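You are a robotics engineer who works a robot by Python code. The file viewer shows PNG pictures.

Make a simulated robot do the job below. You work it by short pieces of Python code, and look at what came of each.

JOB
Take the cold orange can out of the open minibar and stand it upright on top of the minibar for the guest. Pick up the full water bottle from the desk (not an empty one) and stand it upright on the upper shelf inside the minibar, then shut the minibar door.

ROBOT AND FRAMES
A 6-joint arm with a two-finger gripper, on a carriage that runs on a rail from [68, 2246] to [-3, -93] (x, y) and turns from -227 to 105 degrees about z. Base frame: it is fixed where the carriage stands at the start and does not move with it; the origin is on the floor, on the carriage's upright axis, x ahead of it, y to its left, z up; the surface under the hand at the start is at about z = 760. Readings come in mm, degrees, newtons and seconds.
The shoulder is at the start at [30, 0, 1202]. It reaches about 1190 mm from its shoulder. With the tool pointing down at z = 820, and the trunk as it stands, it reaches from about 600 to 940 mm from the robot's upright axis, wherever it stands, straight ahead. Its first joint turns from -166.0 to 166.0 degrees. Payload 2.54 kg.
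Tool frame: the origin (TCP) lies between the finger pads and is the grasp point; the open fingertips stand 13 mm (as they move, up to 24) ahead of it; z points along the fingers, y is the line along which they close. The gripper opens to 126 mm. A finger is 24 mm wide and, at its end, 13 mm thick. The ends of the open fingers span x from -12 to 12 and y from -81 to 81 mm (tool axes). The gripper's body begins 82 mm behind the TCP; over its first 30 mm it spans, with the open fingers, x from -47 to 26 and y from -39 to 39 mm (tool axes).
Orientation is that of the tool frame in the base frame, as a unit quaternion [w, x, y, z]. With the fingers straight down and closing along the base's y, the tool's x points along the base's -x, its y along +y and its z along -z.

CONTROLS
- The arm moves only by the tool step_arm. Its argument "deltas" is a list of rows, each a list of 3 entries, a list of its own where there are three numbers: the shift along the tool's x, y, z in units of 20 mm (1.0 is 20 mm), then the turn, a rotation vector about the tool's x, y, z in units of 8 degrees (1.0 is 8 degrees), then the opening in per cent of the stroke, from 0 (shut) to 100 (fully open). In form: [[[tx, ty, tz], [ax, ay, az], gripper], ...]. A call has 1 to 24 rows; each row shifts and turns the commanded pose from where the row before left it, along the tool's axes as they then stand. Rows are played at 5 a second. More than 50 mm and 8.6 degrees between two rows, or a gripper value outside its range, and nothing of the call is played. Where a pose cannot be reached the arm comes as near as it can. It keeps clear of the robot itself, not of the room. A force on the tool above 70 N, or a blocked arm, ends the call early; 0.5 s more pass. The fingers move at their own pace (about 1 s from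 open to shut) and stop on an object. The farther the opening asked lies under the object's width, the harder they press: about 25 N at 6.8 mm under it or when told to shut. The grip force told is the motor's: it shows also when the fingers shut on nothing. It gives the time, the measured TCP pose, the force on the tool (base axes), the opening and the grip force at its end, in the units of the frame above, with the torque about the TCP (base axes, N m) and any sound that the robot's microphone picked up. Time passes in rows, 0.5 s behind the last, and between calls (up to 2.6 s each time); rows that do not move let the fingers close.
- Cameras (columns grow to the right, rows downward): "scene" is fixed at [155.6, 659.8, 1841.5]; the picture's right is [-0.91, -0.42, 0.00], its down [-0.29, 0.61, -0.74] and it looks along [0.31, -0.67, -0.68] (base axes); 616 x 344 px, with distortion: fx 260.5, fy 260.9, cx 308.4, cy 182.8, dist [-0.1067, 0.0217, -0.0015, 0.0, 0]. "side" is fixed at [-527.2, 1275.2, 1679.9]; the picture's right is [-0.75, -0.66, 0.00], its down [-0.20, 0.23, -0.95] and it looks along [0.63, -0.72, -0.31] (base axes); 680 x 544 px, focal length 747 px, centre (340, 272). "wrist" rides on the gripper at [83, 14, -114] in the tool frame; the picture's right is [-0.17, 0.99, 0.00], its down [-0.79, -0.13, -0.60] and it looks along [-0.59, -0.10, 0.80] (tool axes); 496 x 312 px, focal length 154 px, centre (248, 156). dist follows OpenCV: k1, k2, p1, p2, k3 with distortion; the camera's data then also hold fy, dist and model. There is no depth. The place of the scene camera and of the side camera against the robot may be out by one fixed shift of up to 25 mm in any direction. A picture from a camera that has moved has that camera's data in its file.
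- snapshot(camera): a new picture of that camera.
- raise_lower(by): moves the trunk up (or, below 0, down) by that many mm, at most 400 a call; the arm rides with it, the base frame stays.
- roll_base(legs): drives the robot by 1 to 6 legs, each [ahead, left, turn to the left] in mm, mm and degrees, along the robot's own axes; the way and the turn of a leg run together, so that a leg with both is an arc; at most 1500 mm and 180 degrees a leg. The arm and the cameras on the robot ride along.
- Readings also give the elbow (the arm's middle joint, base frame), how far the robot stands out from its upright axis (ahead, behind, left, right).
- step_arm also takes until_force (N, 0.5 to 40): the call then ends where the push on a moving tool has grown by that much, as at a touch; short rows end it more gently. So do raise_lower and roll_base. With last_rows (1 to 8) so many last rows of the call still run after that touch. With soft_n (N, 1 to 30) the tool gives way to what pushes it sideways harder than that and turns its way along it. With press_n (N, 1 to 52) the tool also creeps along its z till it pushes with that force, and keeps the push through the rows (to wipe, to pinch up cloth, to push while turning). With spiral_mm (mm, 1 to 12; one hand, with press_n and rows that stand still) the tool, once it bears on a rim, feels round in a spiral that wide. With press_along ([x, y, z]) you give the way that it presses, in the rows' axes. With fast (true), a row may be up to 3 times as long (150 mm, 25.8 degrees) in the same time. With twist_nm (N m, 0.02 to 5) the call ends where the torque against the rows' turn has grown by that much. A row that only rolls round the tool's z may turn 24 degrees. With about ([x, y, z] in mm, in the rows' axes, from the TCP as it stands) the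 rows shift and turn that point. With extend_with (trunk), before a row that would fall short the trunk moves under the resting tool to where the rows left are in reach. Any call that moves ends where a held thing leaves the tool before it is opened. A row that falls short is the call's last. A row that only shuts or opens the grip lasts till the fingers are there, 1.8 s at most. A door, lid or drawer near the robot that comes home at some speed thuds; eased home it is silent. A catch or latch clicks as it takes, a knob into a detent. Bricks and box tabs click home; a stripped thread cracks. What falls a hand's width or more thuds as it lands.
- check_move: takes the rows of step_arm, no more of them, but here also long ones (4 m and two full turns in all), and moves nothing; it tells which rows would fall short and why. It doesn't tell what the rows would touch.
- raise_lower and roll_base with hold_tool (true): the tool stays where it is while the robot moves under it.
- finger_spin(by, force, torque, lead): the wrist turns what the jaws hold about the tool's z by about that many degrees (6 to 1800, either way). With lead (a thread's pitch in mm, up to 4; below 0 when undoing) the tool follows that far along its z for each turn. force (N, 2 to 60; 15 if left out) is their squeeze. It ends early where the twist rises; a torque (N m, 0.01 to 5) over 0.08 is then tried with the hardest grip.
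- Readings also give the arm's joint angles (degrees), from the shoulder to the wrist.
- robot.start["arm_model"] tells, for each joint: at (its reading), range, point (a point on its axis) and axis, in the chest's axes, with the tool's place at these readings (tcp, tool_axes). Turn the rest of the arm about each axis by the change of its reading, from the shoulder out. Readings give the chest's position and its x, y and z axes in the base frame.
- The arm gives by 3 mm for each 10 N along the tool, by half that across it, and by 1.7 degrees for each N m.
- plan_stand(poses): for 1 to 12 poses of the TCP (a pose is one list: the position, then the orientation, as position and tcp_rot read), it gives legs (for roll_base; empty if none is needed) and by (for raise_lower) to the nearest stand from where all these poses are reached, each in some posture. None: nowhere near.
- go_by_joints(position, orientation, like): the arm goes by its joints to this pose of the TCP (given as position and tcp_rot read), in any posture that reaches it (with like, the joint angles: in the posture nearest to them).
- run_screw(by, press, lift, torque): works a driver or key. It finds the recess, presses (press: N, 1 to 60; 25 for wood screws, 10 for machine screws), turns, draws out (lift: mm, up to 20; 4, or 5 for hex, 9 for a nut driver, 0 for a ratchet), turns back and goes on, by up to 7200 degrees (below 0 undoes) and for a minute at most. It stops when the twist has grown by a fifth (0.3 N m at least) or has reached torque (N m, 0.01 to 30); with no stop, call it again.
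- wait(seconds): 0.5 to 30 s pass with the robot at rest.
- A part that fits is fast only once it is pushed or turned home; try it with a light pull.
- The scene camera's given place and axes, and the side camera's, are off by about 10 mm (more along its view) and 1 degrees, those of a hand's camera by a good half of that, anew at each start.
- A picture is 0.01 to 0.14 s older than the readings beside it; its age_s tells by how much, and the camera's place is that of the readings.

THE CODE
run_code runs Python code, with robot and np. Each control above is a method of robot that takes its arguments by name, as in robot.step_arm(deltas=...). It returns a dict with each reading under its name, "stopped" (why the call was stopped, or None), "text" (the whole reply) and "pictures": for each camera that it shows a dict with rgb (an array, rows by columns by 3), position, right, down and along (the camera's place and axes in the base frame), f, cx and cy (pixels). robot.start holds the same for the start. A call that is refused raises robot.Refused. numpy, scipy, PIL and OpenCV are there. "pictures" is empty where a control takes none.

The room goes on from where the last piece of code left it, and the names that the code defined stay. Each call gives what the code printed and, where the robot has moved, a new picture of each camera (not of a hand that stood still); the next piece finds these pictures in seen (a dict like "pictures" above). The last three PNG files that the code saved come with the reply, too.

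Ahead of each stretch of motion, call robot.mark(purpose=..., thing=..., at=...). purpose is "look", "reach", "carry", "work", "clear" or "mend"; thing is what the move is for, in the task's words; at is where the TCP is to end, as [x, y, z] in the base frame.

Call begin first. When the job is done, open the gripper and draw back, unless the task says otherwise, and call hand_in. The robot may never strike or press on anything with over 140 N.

Request:
begin()

```text
The code runs in /workdir/runs/start0.
clock: 0.0
position: [484.9, 134.8, 1535.8]
tcp_rot: [0.0, 0.0, 1.0, 0.001]
wrist_force: [-0.6, 0.1, 0.2]
moment: [-0.02, 0.0, 0.0]
finger_gap: 124.8
grasp_force: 0.1
joint angles: [-16.6, -2.6, 0.0, 72.8, 0.0, 90.0, 16.6]
elbow: [12.0, -8.1, 1647.3]
trunk travel left (down, up): [-422.0, 68.0]
robot x, y, heading: [-2.8, -0.2, 0.1]
stands out: [532.0, 238.0, 2480.0, 327.0]
chest position: [-0.0, 0.1, 1201.4]
chest axes: [[1.0, 0.0, 0.0], [0.0, 1.0, 0.0], [0.0, 0.0, 1.0]]
at 0 s; pictures: scene, wrist, side
```

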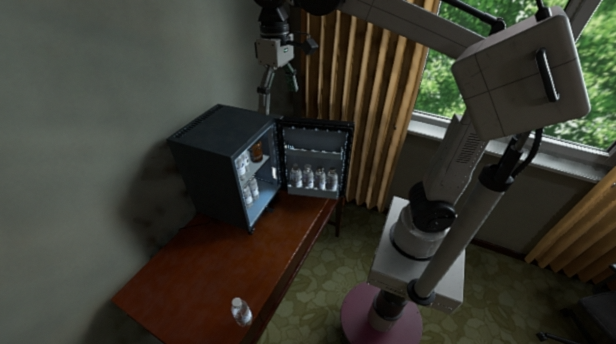

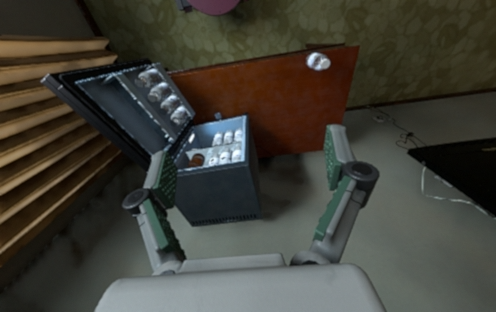

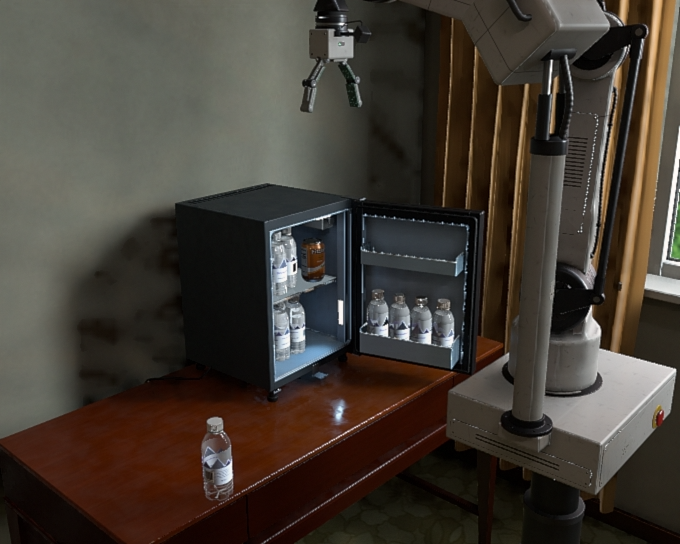

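```python
import json, cv2
from PIL import Image
S=robot.start
for k,v in S.items():
    if k not in('pictures','text'): print(k,v)
for c,p in S['pictures'].items():
    print(c,{k:(v if k!='rgb' else v.shape) for k,v in p.items()})
def crop(p,box,s,name,gam=1.0):
    im=p['rgb'] if isinstance(p,dict) else p
    x0,y0,x1,y1=box
    a=im[y0:y1,x0:x1]
    a=(255*(a/255.)**gam).astype(np.uint8)
    a=cv2.resize(a,None,fx=s,fy=s,interpolation=cv2.INTER_CUBIC)
    Image.fromarray(a).save(name)
P=S['pictures']
crop(P['side'],(160,170,500,420),4,'a.png',0.7)
crop(P['scene'],(150,90,370,250),6,'b.png',0.7)
crop(P['wrist'],(30,30,380,240),4,'c.png',0.7)
```

```text
stopped None
clock 0.0
position [484.9, 134.8, 1535.8]
tcp_rot [0.0, 0.0, 1.0, 0.001]
wrist_force [-0.6, 0.1, 0.2]
moment [-0.02, 0.0, 0.0]
finger_gap 124.8
grasp_force 0.1
joint angles [-16.6, -2.6, 0.0, 72.8, 0.0, 90.0, 16.6]
elbow [12.0, -8.1, 1647.3]
trunk travel left (down, up) [-422.0, 68.0]
robot x, y, heading [-2.8, -0.2, 0.1]
stands out [532.0, 238.0, 2480.0, 327.0]
chest position [-0.0, 0.1, 1201.4]
chest axes [[1.0, 0.0, 0.0], [0.0, 1.0, 0.0], [0.0, 0.0, 1.0]]
arm_model {'at': [-16.55, -2.58, 0.0, 72.8, 0.0, 90.0, 16.55], 'range': [[-164.0, 164.0], [-52.0, 84.0], [0.0, 0.0], [28.0, 167.0], [-164.0, 164.0], [-115.0, 115.0], [-172.0, 172.0]], 'point': [[30.0, 0.0, -178.0], [30.0, 0.0, 0.0], [24.2, -1.7, 134.0], [10.7, -5.7, 446.7], [388.7, 106.6, 568.8], [484.6, 135.1, 568.8], [484.6, 135.1, 503.8]], 'axis': [[0.0, 0.0, -1.0], [0.0, 0.0, 0.0], [0.0, 0.0, 0.0], [0.0, 0.0, 0.0], [0.9586, 0.2849, 0.0], [-0.2849, 0.9586, 0.0], [0.0, 0.0, -1.0]], 'slides': [False, False, False, False, False, False, False], 'tcp': [484.6, 135.1, 333.1], 'tool_axes': [[-1.0, 0.0, 0.0], [0.0, 1.0, 0.0], [0.0, 0.0, -1.0]]}
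scene {'position': array([ 155.6,  659.8, 1841.5]), 'right': array([-0.9061, -0.423 ,  0.    ]), 'down': array([-0.2855,  0.6117, -0.7378]), 'along': array([ 0.3121, -0.6685, -0.675 ]), 'f': 260.5, 'cx': 308.4, 'cy': 182.8, 'fy': 260.9, 'dist': array([-0.1067,  0.0217, -0.0015,  0.    ,  0.    ]), 'model': 'radial', 'age_s': 0.111, 'rgb': (344, 616, 3)}
wrist {'position': array([ 401.2,  148.6, 1649.5]), 'right': array([0.1662, 0.9861, 0.001 ]), 'down': array([ 0.7904, -0.1339,  0.5978]), 'along': array([ 0.5897, -0.0985, -0.8016]), 'f': 154.3, 'cx': 248.0, 'cy': 156.0, 'age_s': 0.117, 'rgb': (312, 496, 3)}
side {'position': array([-527.2, 1275.2, 1679.9]), 'right': array([-0.7541, -0.6568,  0.    ]), 'down': array([-0.2012,  0.2311, -0.9519]), 'along': array([ 0.6252, -0.7178, -0.3064]), 'f': 747.3, 'cx': 340.0, 'cy': 272.0, 'age_s': 0.117, 'rgb': (544, 680, 3)}
at 0 s; pictures: a.png, b.png, c.png
```

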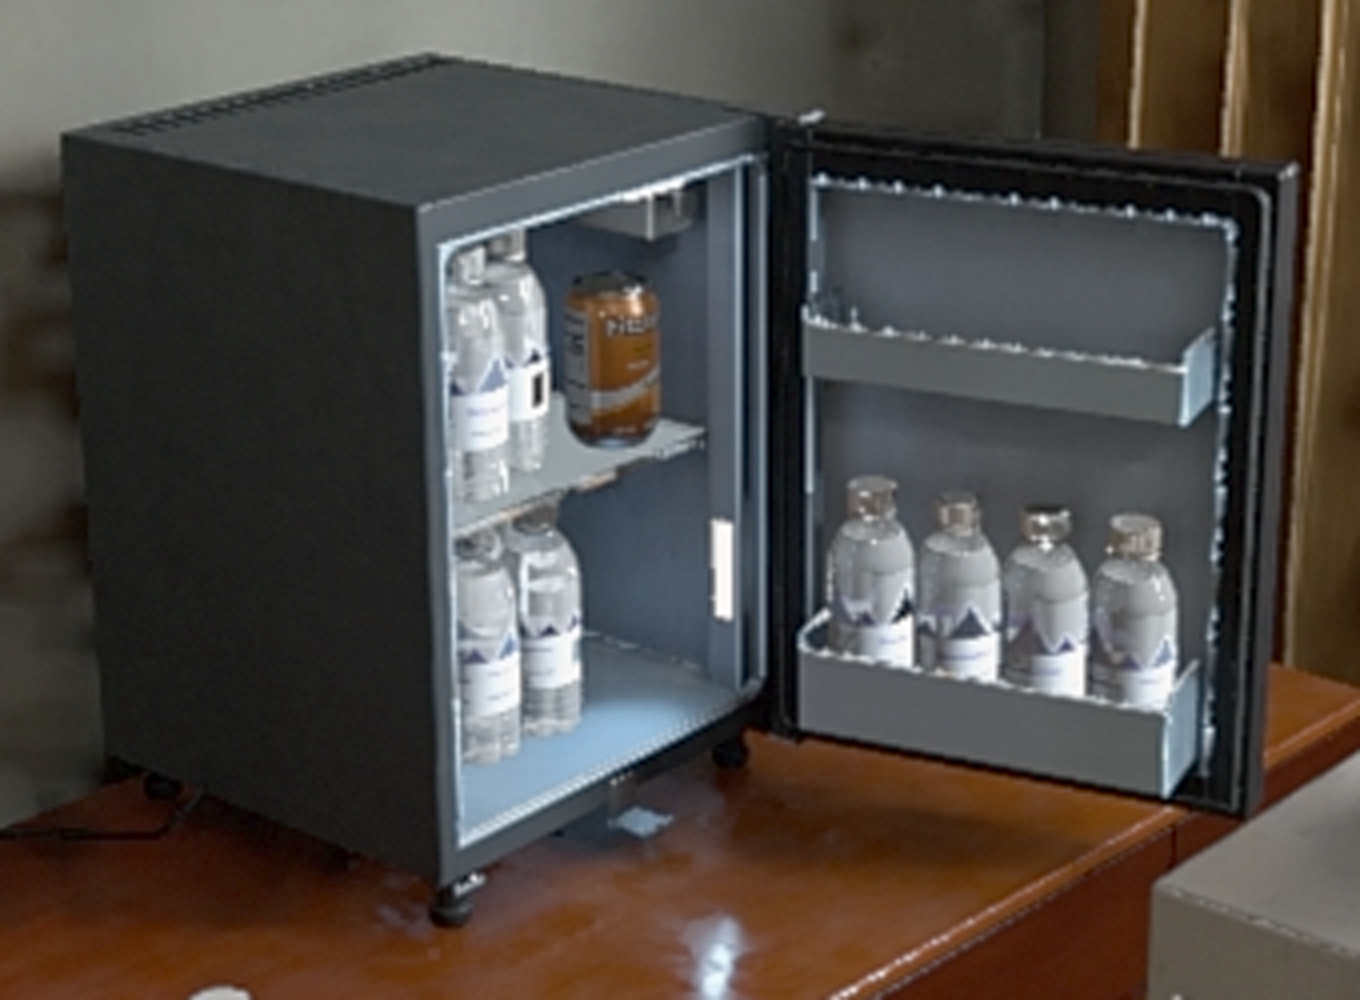

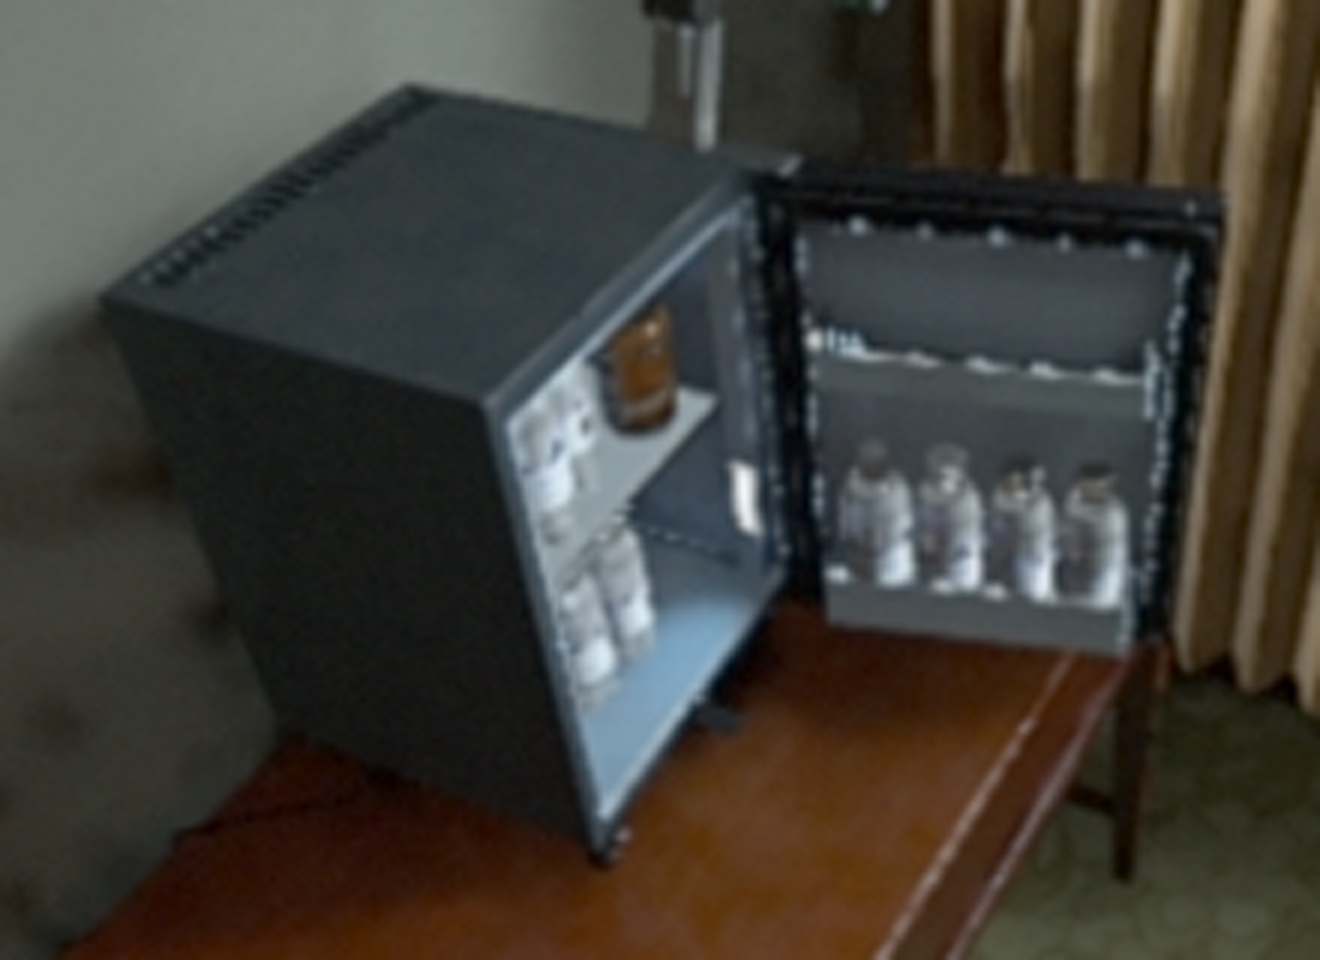

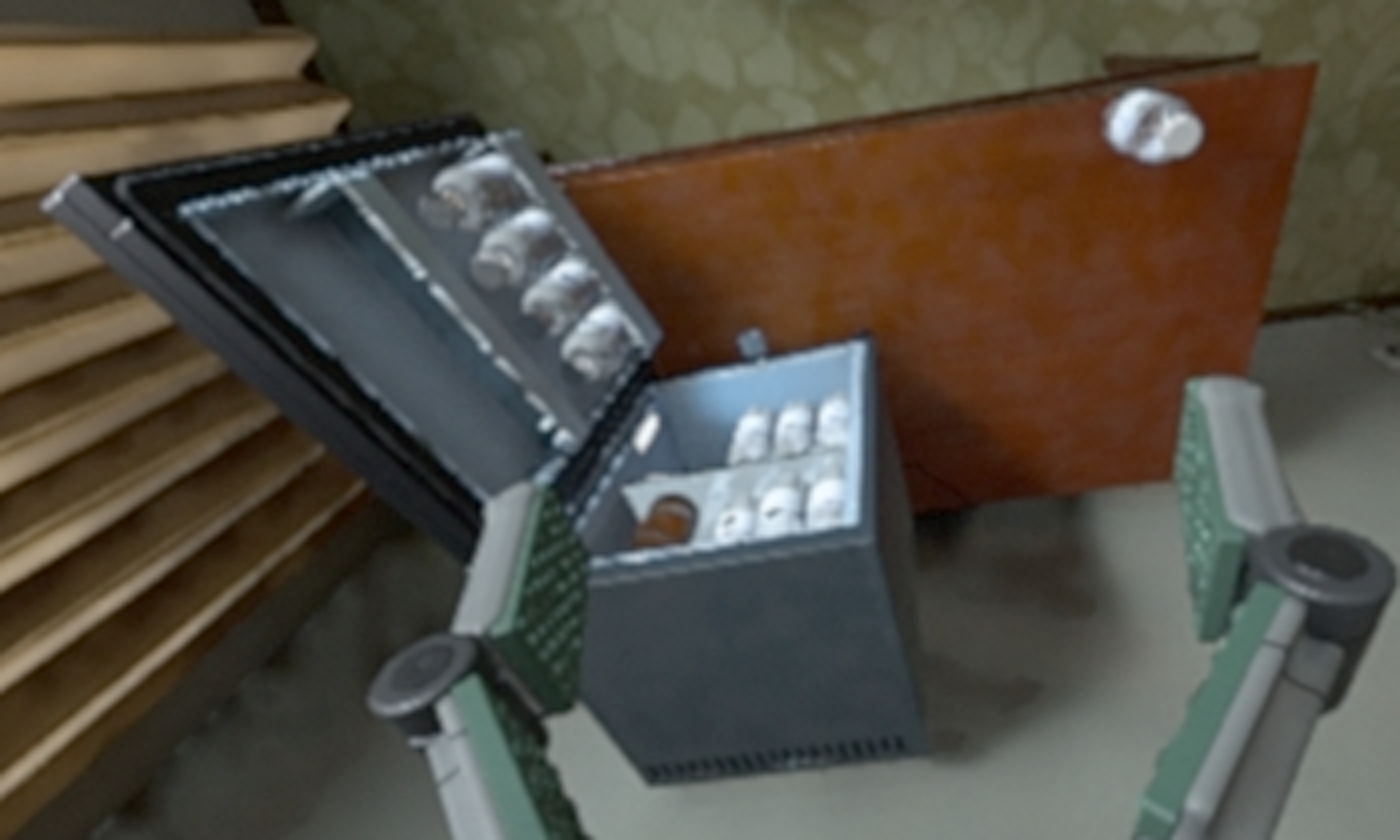

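```python
def avg(cam,n=6):
    ps=[robot.snapshot(camera=cam)['pictures'][cam] for _ in range(n)]
    p=dict(ps[-1]); p['rgb']=np.mean([q['rgb'].astype(float) for q in ps],0).round().astype(np.uint8); return p
P0={c:avg(c) for c in ('scene','side','wrist')}
crop(P0['side'],(180,405,260,510),9,'a.png',0.8)
crop(P0['scene'],(220,285,270,335),16,'b.png',0.8)
crop(P0['wrist'],(290,35,350,85),16,'c.png',0.8)
```

```text
at 0 s; pictures: a.png, b.png, c.png
```

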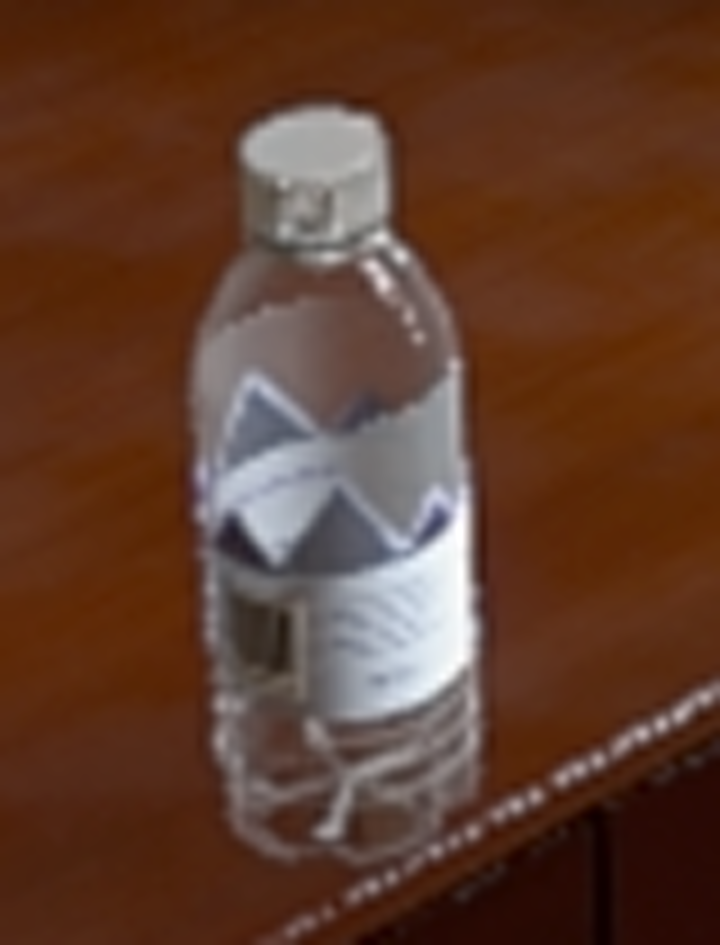

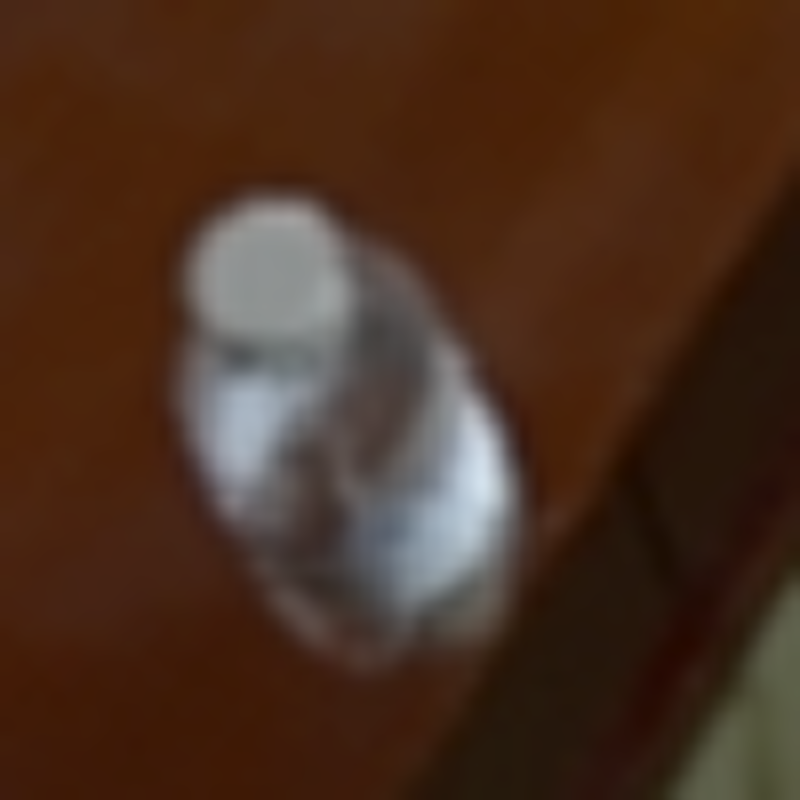

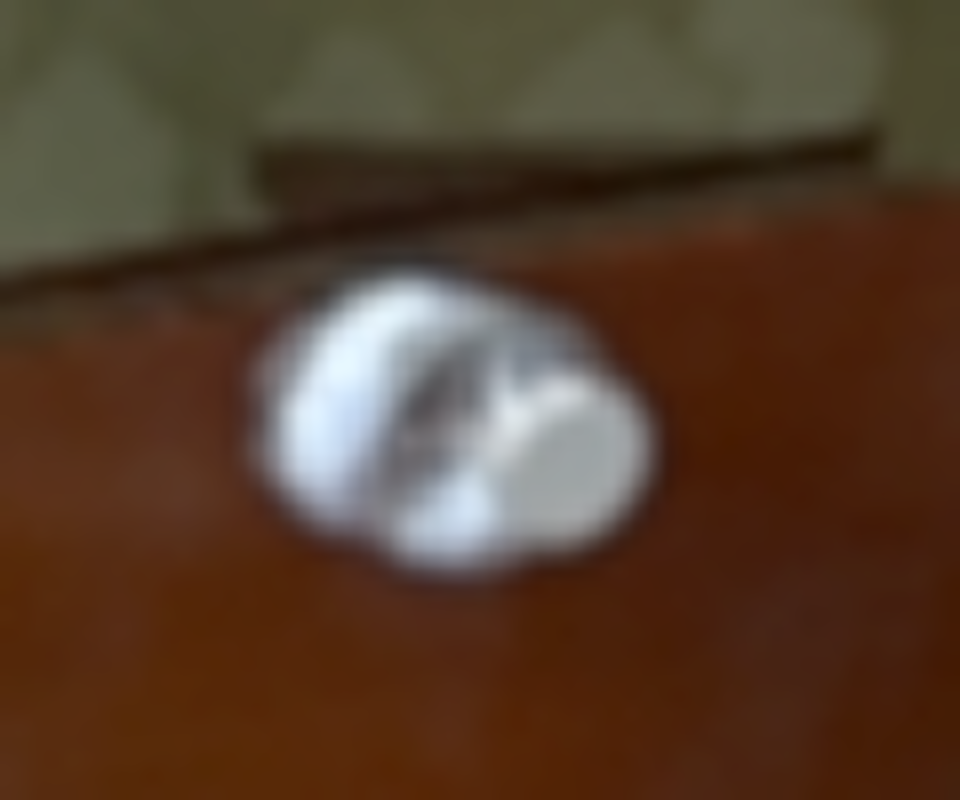

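```python
from scipy.spatial.transform import Rotation as Rot
from scipy.optimize import least_squares
def Rm(p): 
    M=np.array([p['right'],p['down'],p['along']],float); u,s,vt=np.linalg.svd(M); return u@vt
def proj(p,X):
    X=np.atleast_2d(np.array(X,float)); c=(X-p['position'])@Rm(p).T
    x=c[:,0]/c[:,2]; y=c[:,1]/c[:,2]
    if 'dist' in p:
        k1,k2,p1,p2,k3=p['dist']; r2=x*x+y*y; k=1+k1*r2+k2*r2**2+k3*r2**3
        x,y=x*k+2*p1*x*y+p2*(r2+2*x*x), y*k+p1*(r2+2*y*y)+2*p2*x*y
    return np.stack([p['f']*x+p['cx'],p.get('fy',p['f'])*y+p['cy']],1)
def ray(p,uv):
    x=(uv[0]-p['cx'])/p['f']; y=(uv[1]-p['cy'])/p.get('fy',p['f'])
    if 'dist' in p:
        k1,k2,p1,p2,k3=p['dist']; xd,yd=x,y
        for _ in range(30):
            r2=x*x+y*y; k=1+k1*r2+k2*r2**2+k3*r2**3
            x,y=(xd-(2*p1*x*y+p2*(r2+2*x*x)))/k,(yd-(p1*(r2+2*y*y)+2*p2*x*y))/k
    d=np.array([x,y,1])@Rm(p); return d/np.linalg.norm(d)
def tri(obs):
    A=np.zeros((3,3));b=np.zeros(3)
    for p,uv in obs:
        d=ray(p,uv); M=np.eye(3)-np.outer(d,d); A+=M; b+=M@p['position']
    X=np.linalg.solve(A,b)
    return X,[np.round(proj(p,X)[0]-uv,1).tolist() for p,uv in obs]
def onz(p,uv,z):
    d=ray(p,uv); return p['position']+d*(z-p['position'][2])/d[2]
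sd=lambda u,v:(160+u/4,170+v/4); sc=lambda u,v:(150+u/6,90+v/6); wr=lambda u,v:(30+u/4,30+v/4)
OB={'TFL':dict(side=sd(420,207),scene=sc(492,407),wrist=wr(875,540)),
'TBL':dict(side=sd(63,135),scene=sc(102,298),wrist=wr(927,755)),
'TBR':dict(side=sd(432,54),scene=sc(408,85),wrist=wr(648,785)),
'TFR':dict(side=sd(765,113),scene=sc(745,172)),
'doorT':dict(side=sd(1297,163),scene=sc(1225,195),wrist=wr(45,207)),
'BFL':dict(side=sd(441,882),scene=sc(593,852),wrist=wr(868,332)),
'cap':dict(side=(180+313/9,405+142/9),scene=(220+268/16,285+268/16),wrist=(290+575/16,35+465/16)),
'lamp':dict(side=sd(722,568),scene=sc(744,497),wrist=wr(647,432)),
'tab':dict(side=sd(645,822),scene=sc(722,720),wrist=wr(751,342)),
'dcap4':dict(side=sd(1136,520),scene=sc(1097,470),wrist=wr(435,212)),
}
for k,o in OB.items():
    X,r=tri([(P0[c],np.array(uv)) for c,uv in o.items()]); print(k,X.round(0),r)
crop(P0['scene'],(0,0,616,344),2.5,'a.png',0.6)
crop(P0['side'],(0,0,680,544),2,'b.png',0.6)
crop(P0['wrist'],(0,0,496,312),3,'c.png',0.6)
```

```text
TFL [ 733.   93. 1257.] [[1.5, -2.5], [-0.3, 3.1], [-0.8, 1.5]]
TBL [1074.   98. 1250.] [[0.2, -1.8], [0.4, 2.7], [-0.6, 1.4]]
TBR [1089. -253. 1249.] [[0.3, -1.1], [0.3, 2.4], [-0.8, 1.9]]
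TFR [ 763. -257. 1248.] [[1.1, -0.4], [-0.6, 0.3]]
doorT [ 400. -343. 1259.] [[0.9, -2.7], [0.1, 2.7], [-0.8, 2.3]]
BFL [733.  92. 812.] [[1.9, -1.0], [1.5, 1.7], [0.7, 2.1]]
cap [530. 438. 947.] [[1.1, -2.0], [0.6, 2.3], [-0.6, 1.6]]
lamp [ 770. -222.  929.] [[1.3, -1.9], [0.2, 2.2], [-0.3, 1.4]]
tab [720. -83. 797.] [[0.7, -1.8], [0.8, 2.0], [-0.1, 1.5]]
dcap4 [ 462. -278. 1025.] [[1.8, -2.8], [-0.2, 2.4], [-0.3, 1.6]]
at 0 s; pictures: a.png, b.png, c.png
```

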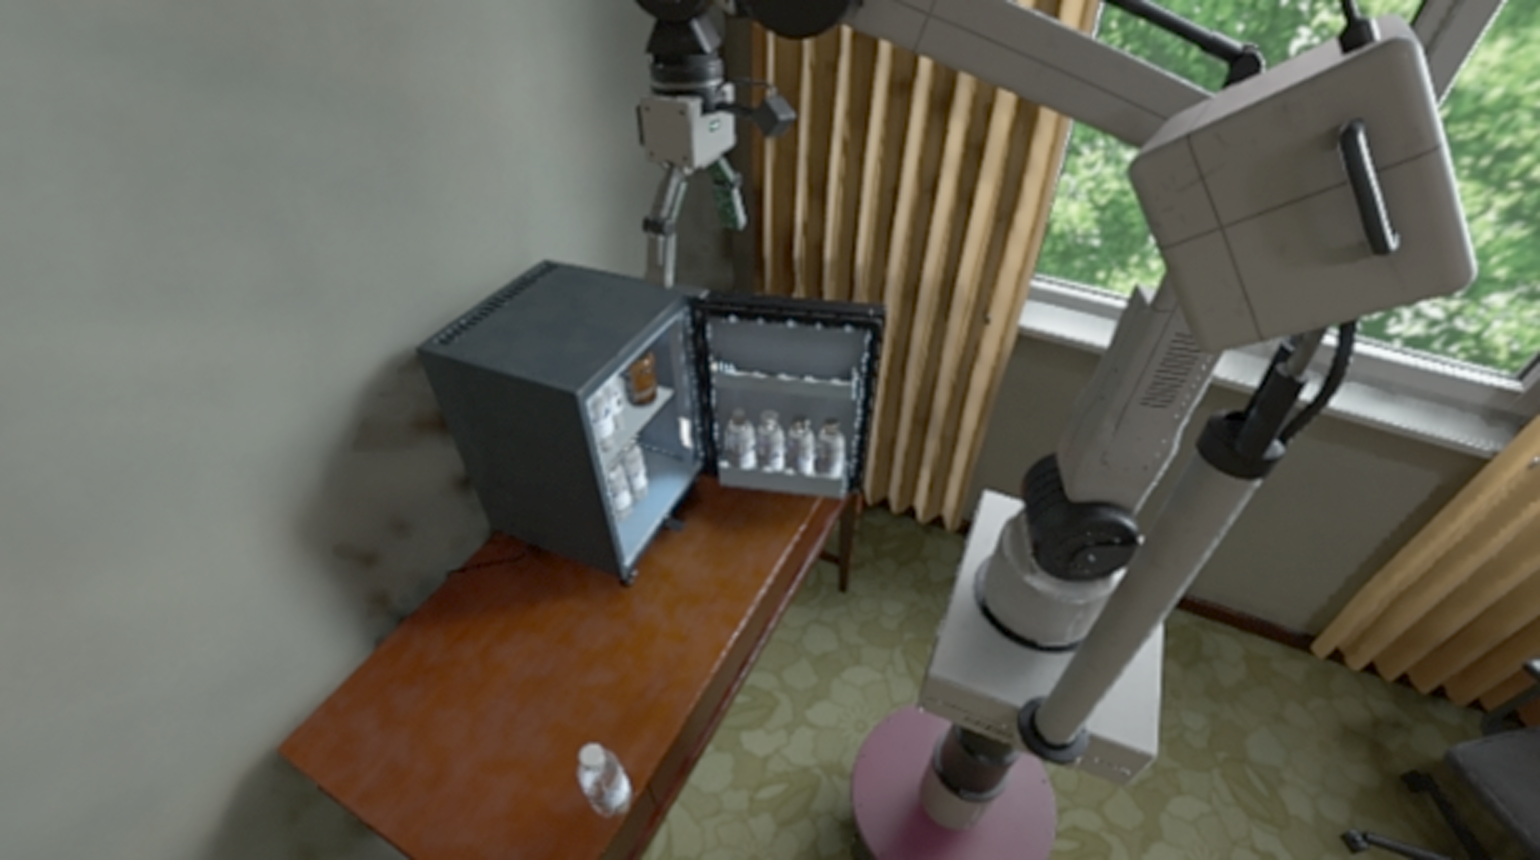

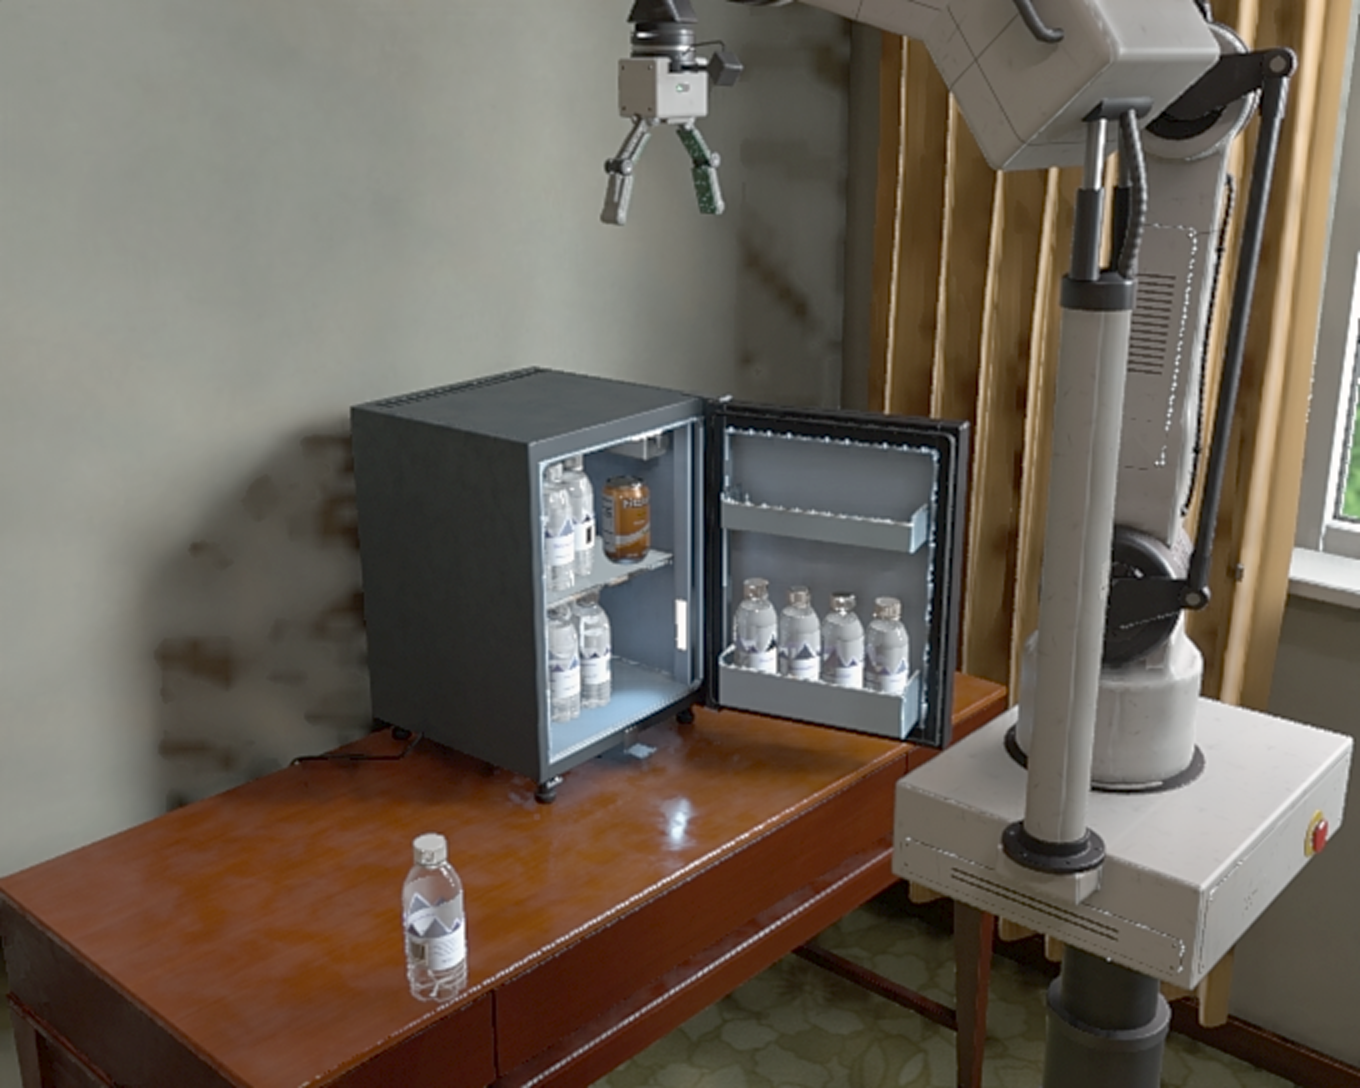

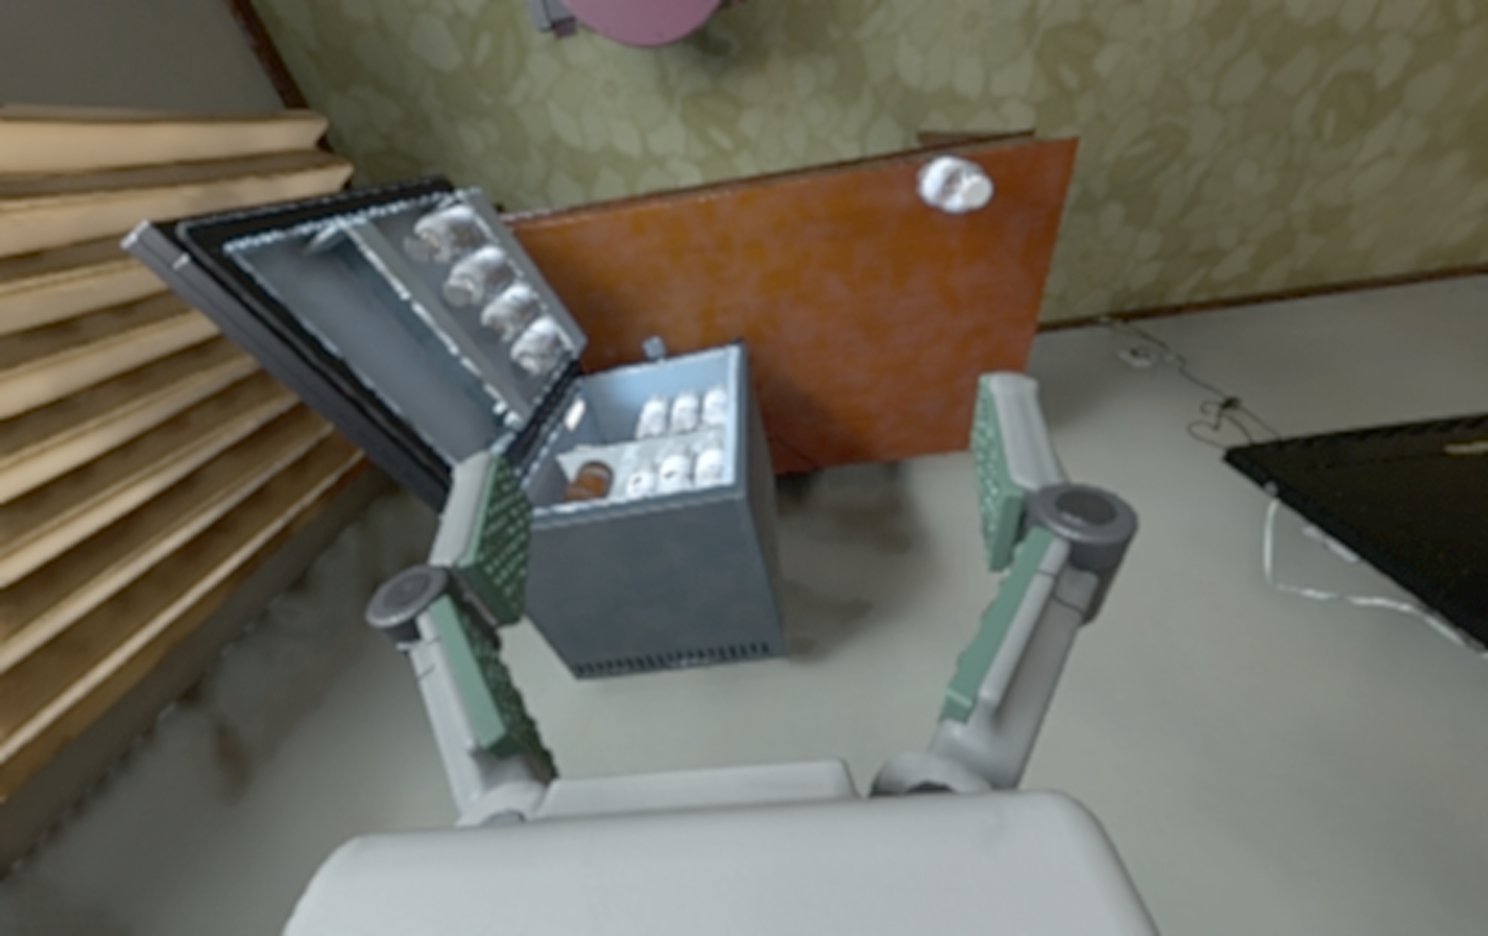

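```python
def q2R(q): return Rot.from_quat([q[1],q[2],q[3],q[0]]).as_matrix()
def R2q(R):
    q=Rot.from_matrix(R).as_quat(); return [float(q[3]),float(q[0]),float(q[1]),float(q[2])]
def view(p,box,s,name,gam=0.7,pts=None,segs=None,grid=0):
    x0,y0,x1,y1=box
    a=(255*(p['rgb'][y0:y1,x0:x1]/255.)**gam).astype(np.uint8)
    a=np.ascontiguousarray(cv2.resize(a,None,fx=s,fy=s,interpolation=cv2.INTER_CUBIC))
    f=lambda uv:(int(round((uv[0]-x0)*s)),int(round((uv[1]-y0)*s)))
    if pts is not None:
        for uv in proj(p,pts): cv2.circle(a,f(uv),3,(255,0,0),-1)
    if segs is not None:
        for A,B in segs:
            L=np.linspace(A,B,12)
            if ((L-p['position'])@p['along']<10).any(): continue
            U=proj(p,L)
            for i in range(11): cv2.line(a,f(U[i]),f(U[i+1]),(0,255,0),1,cv2.LINE_AA)
    Image.fromarray(a).save(name)
T0=np.array(S['position']);R0=q2R(S['tcp_rot'])
tp=np.array([[x,y,13] for x in(-12,12) for y in(-75,-62.4,62.4,75)]+[[x,y,-82] for x in(-47,26) for y in(-39,39)]+[[83,14,-114],[0,0,-170.7]])
W=T0+tp@R0.T
view(P0['side'],(285,0,385,125),9,'a.png',pts=W)
view(P0['scene'],(240,0,330,125),9,'b.png',pts=W)
view(P0['wrist'],(100,100,400,312),5,'c.png',pts=W[:12])
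```

```text
at 0 s; pictures: a.png, b.png, c.png
```

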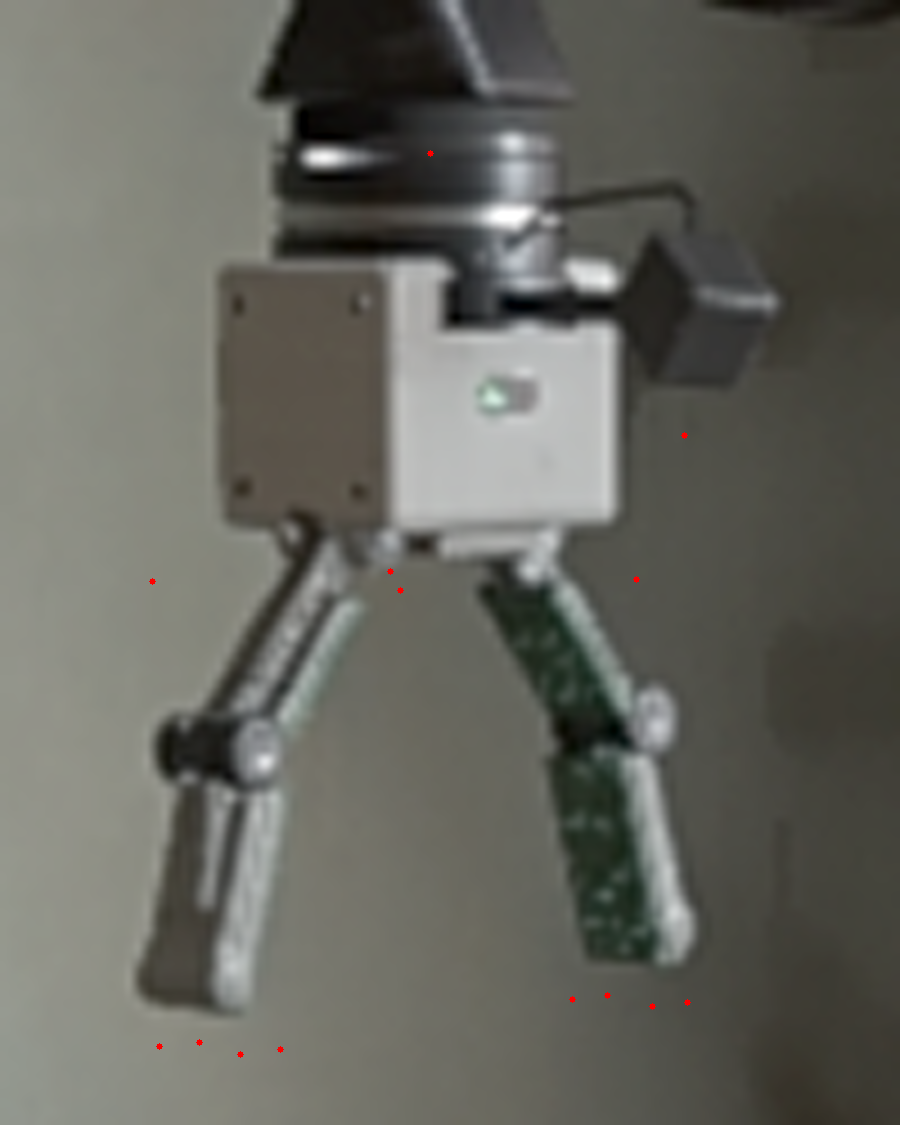

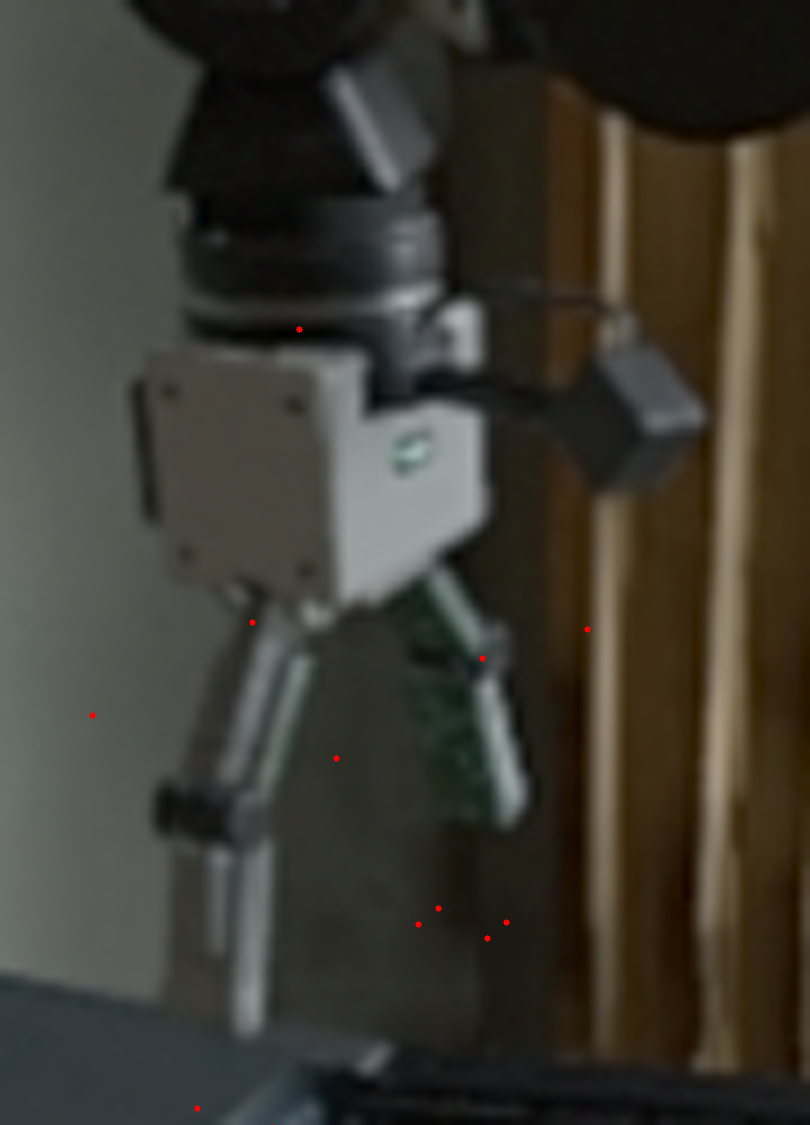

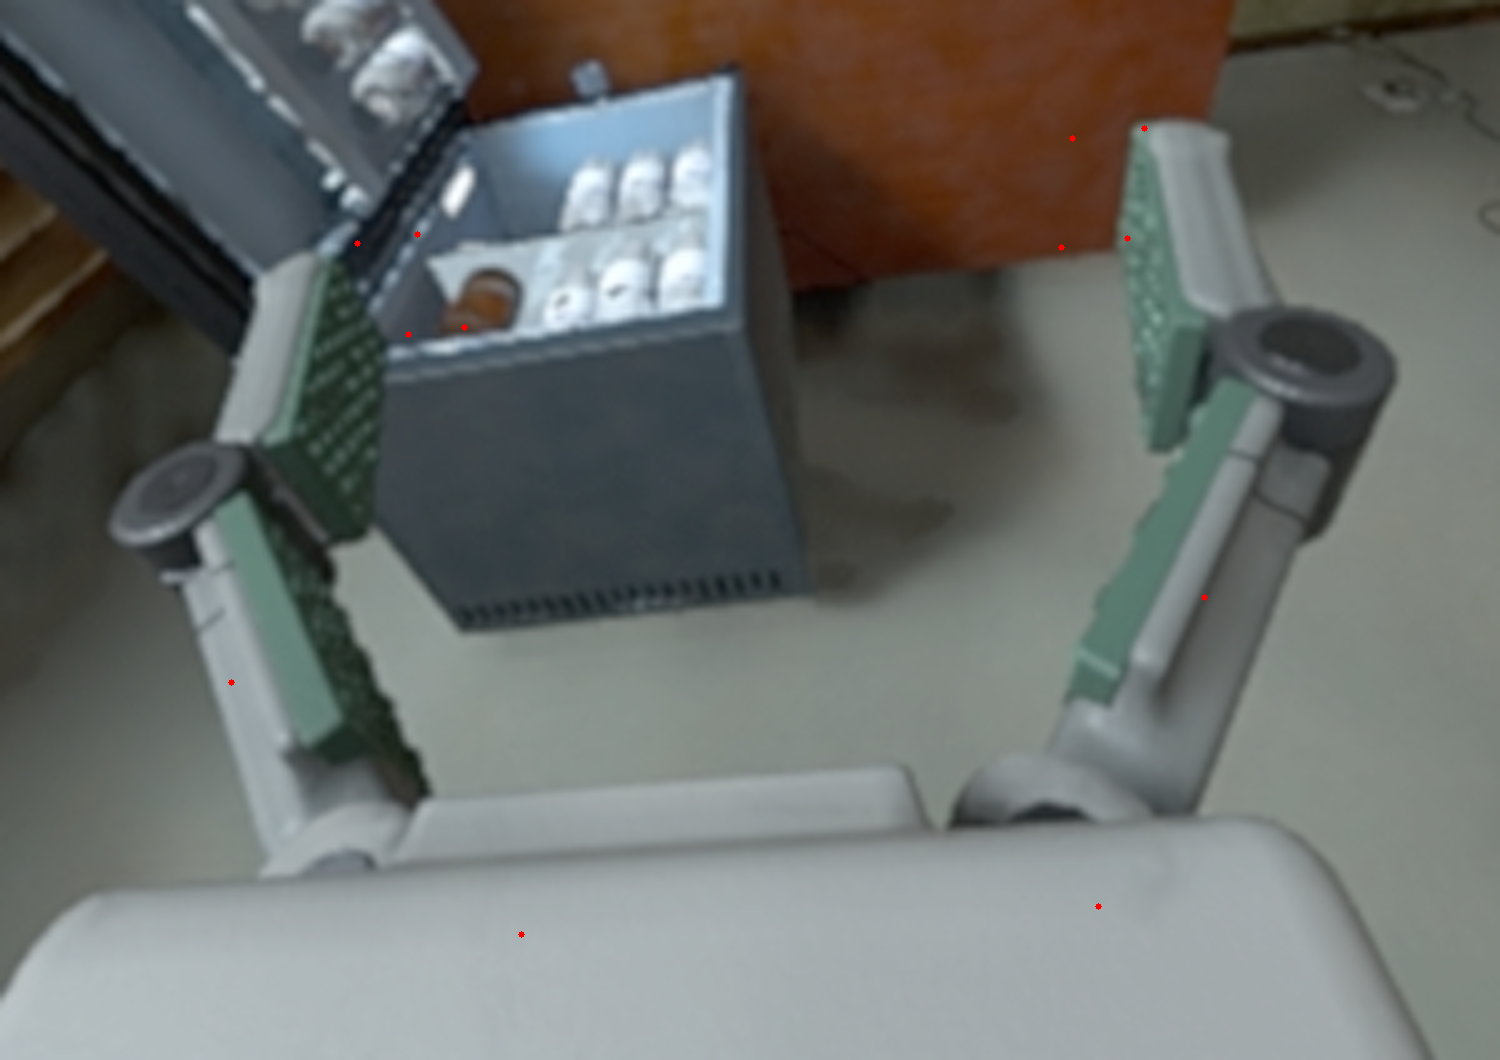

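```python
view(P0['side'],(255,190,375,310),10,'a.png',0.7)
view(P0['scene'],(222,110,302,200),13,'b.png',0.7)
view(P0['wrist'],(165,105,265,180),13,'c.png',1.0)
```

```text
at 0 s; pictures: a.png, b.png, c.png
```

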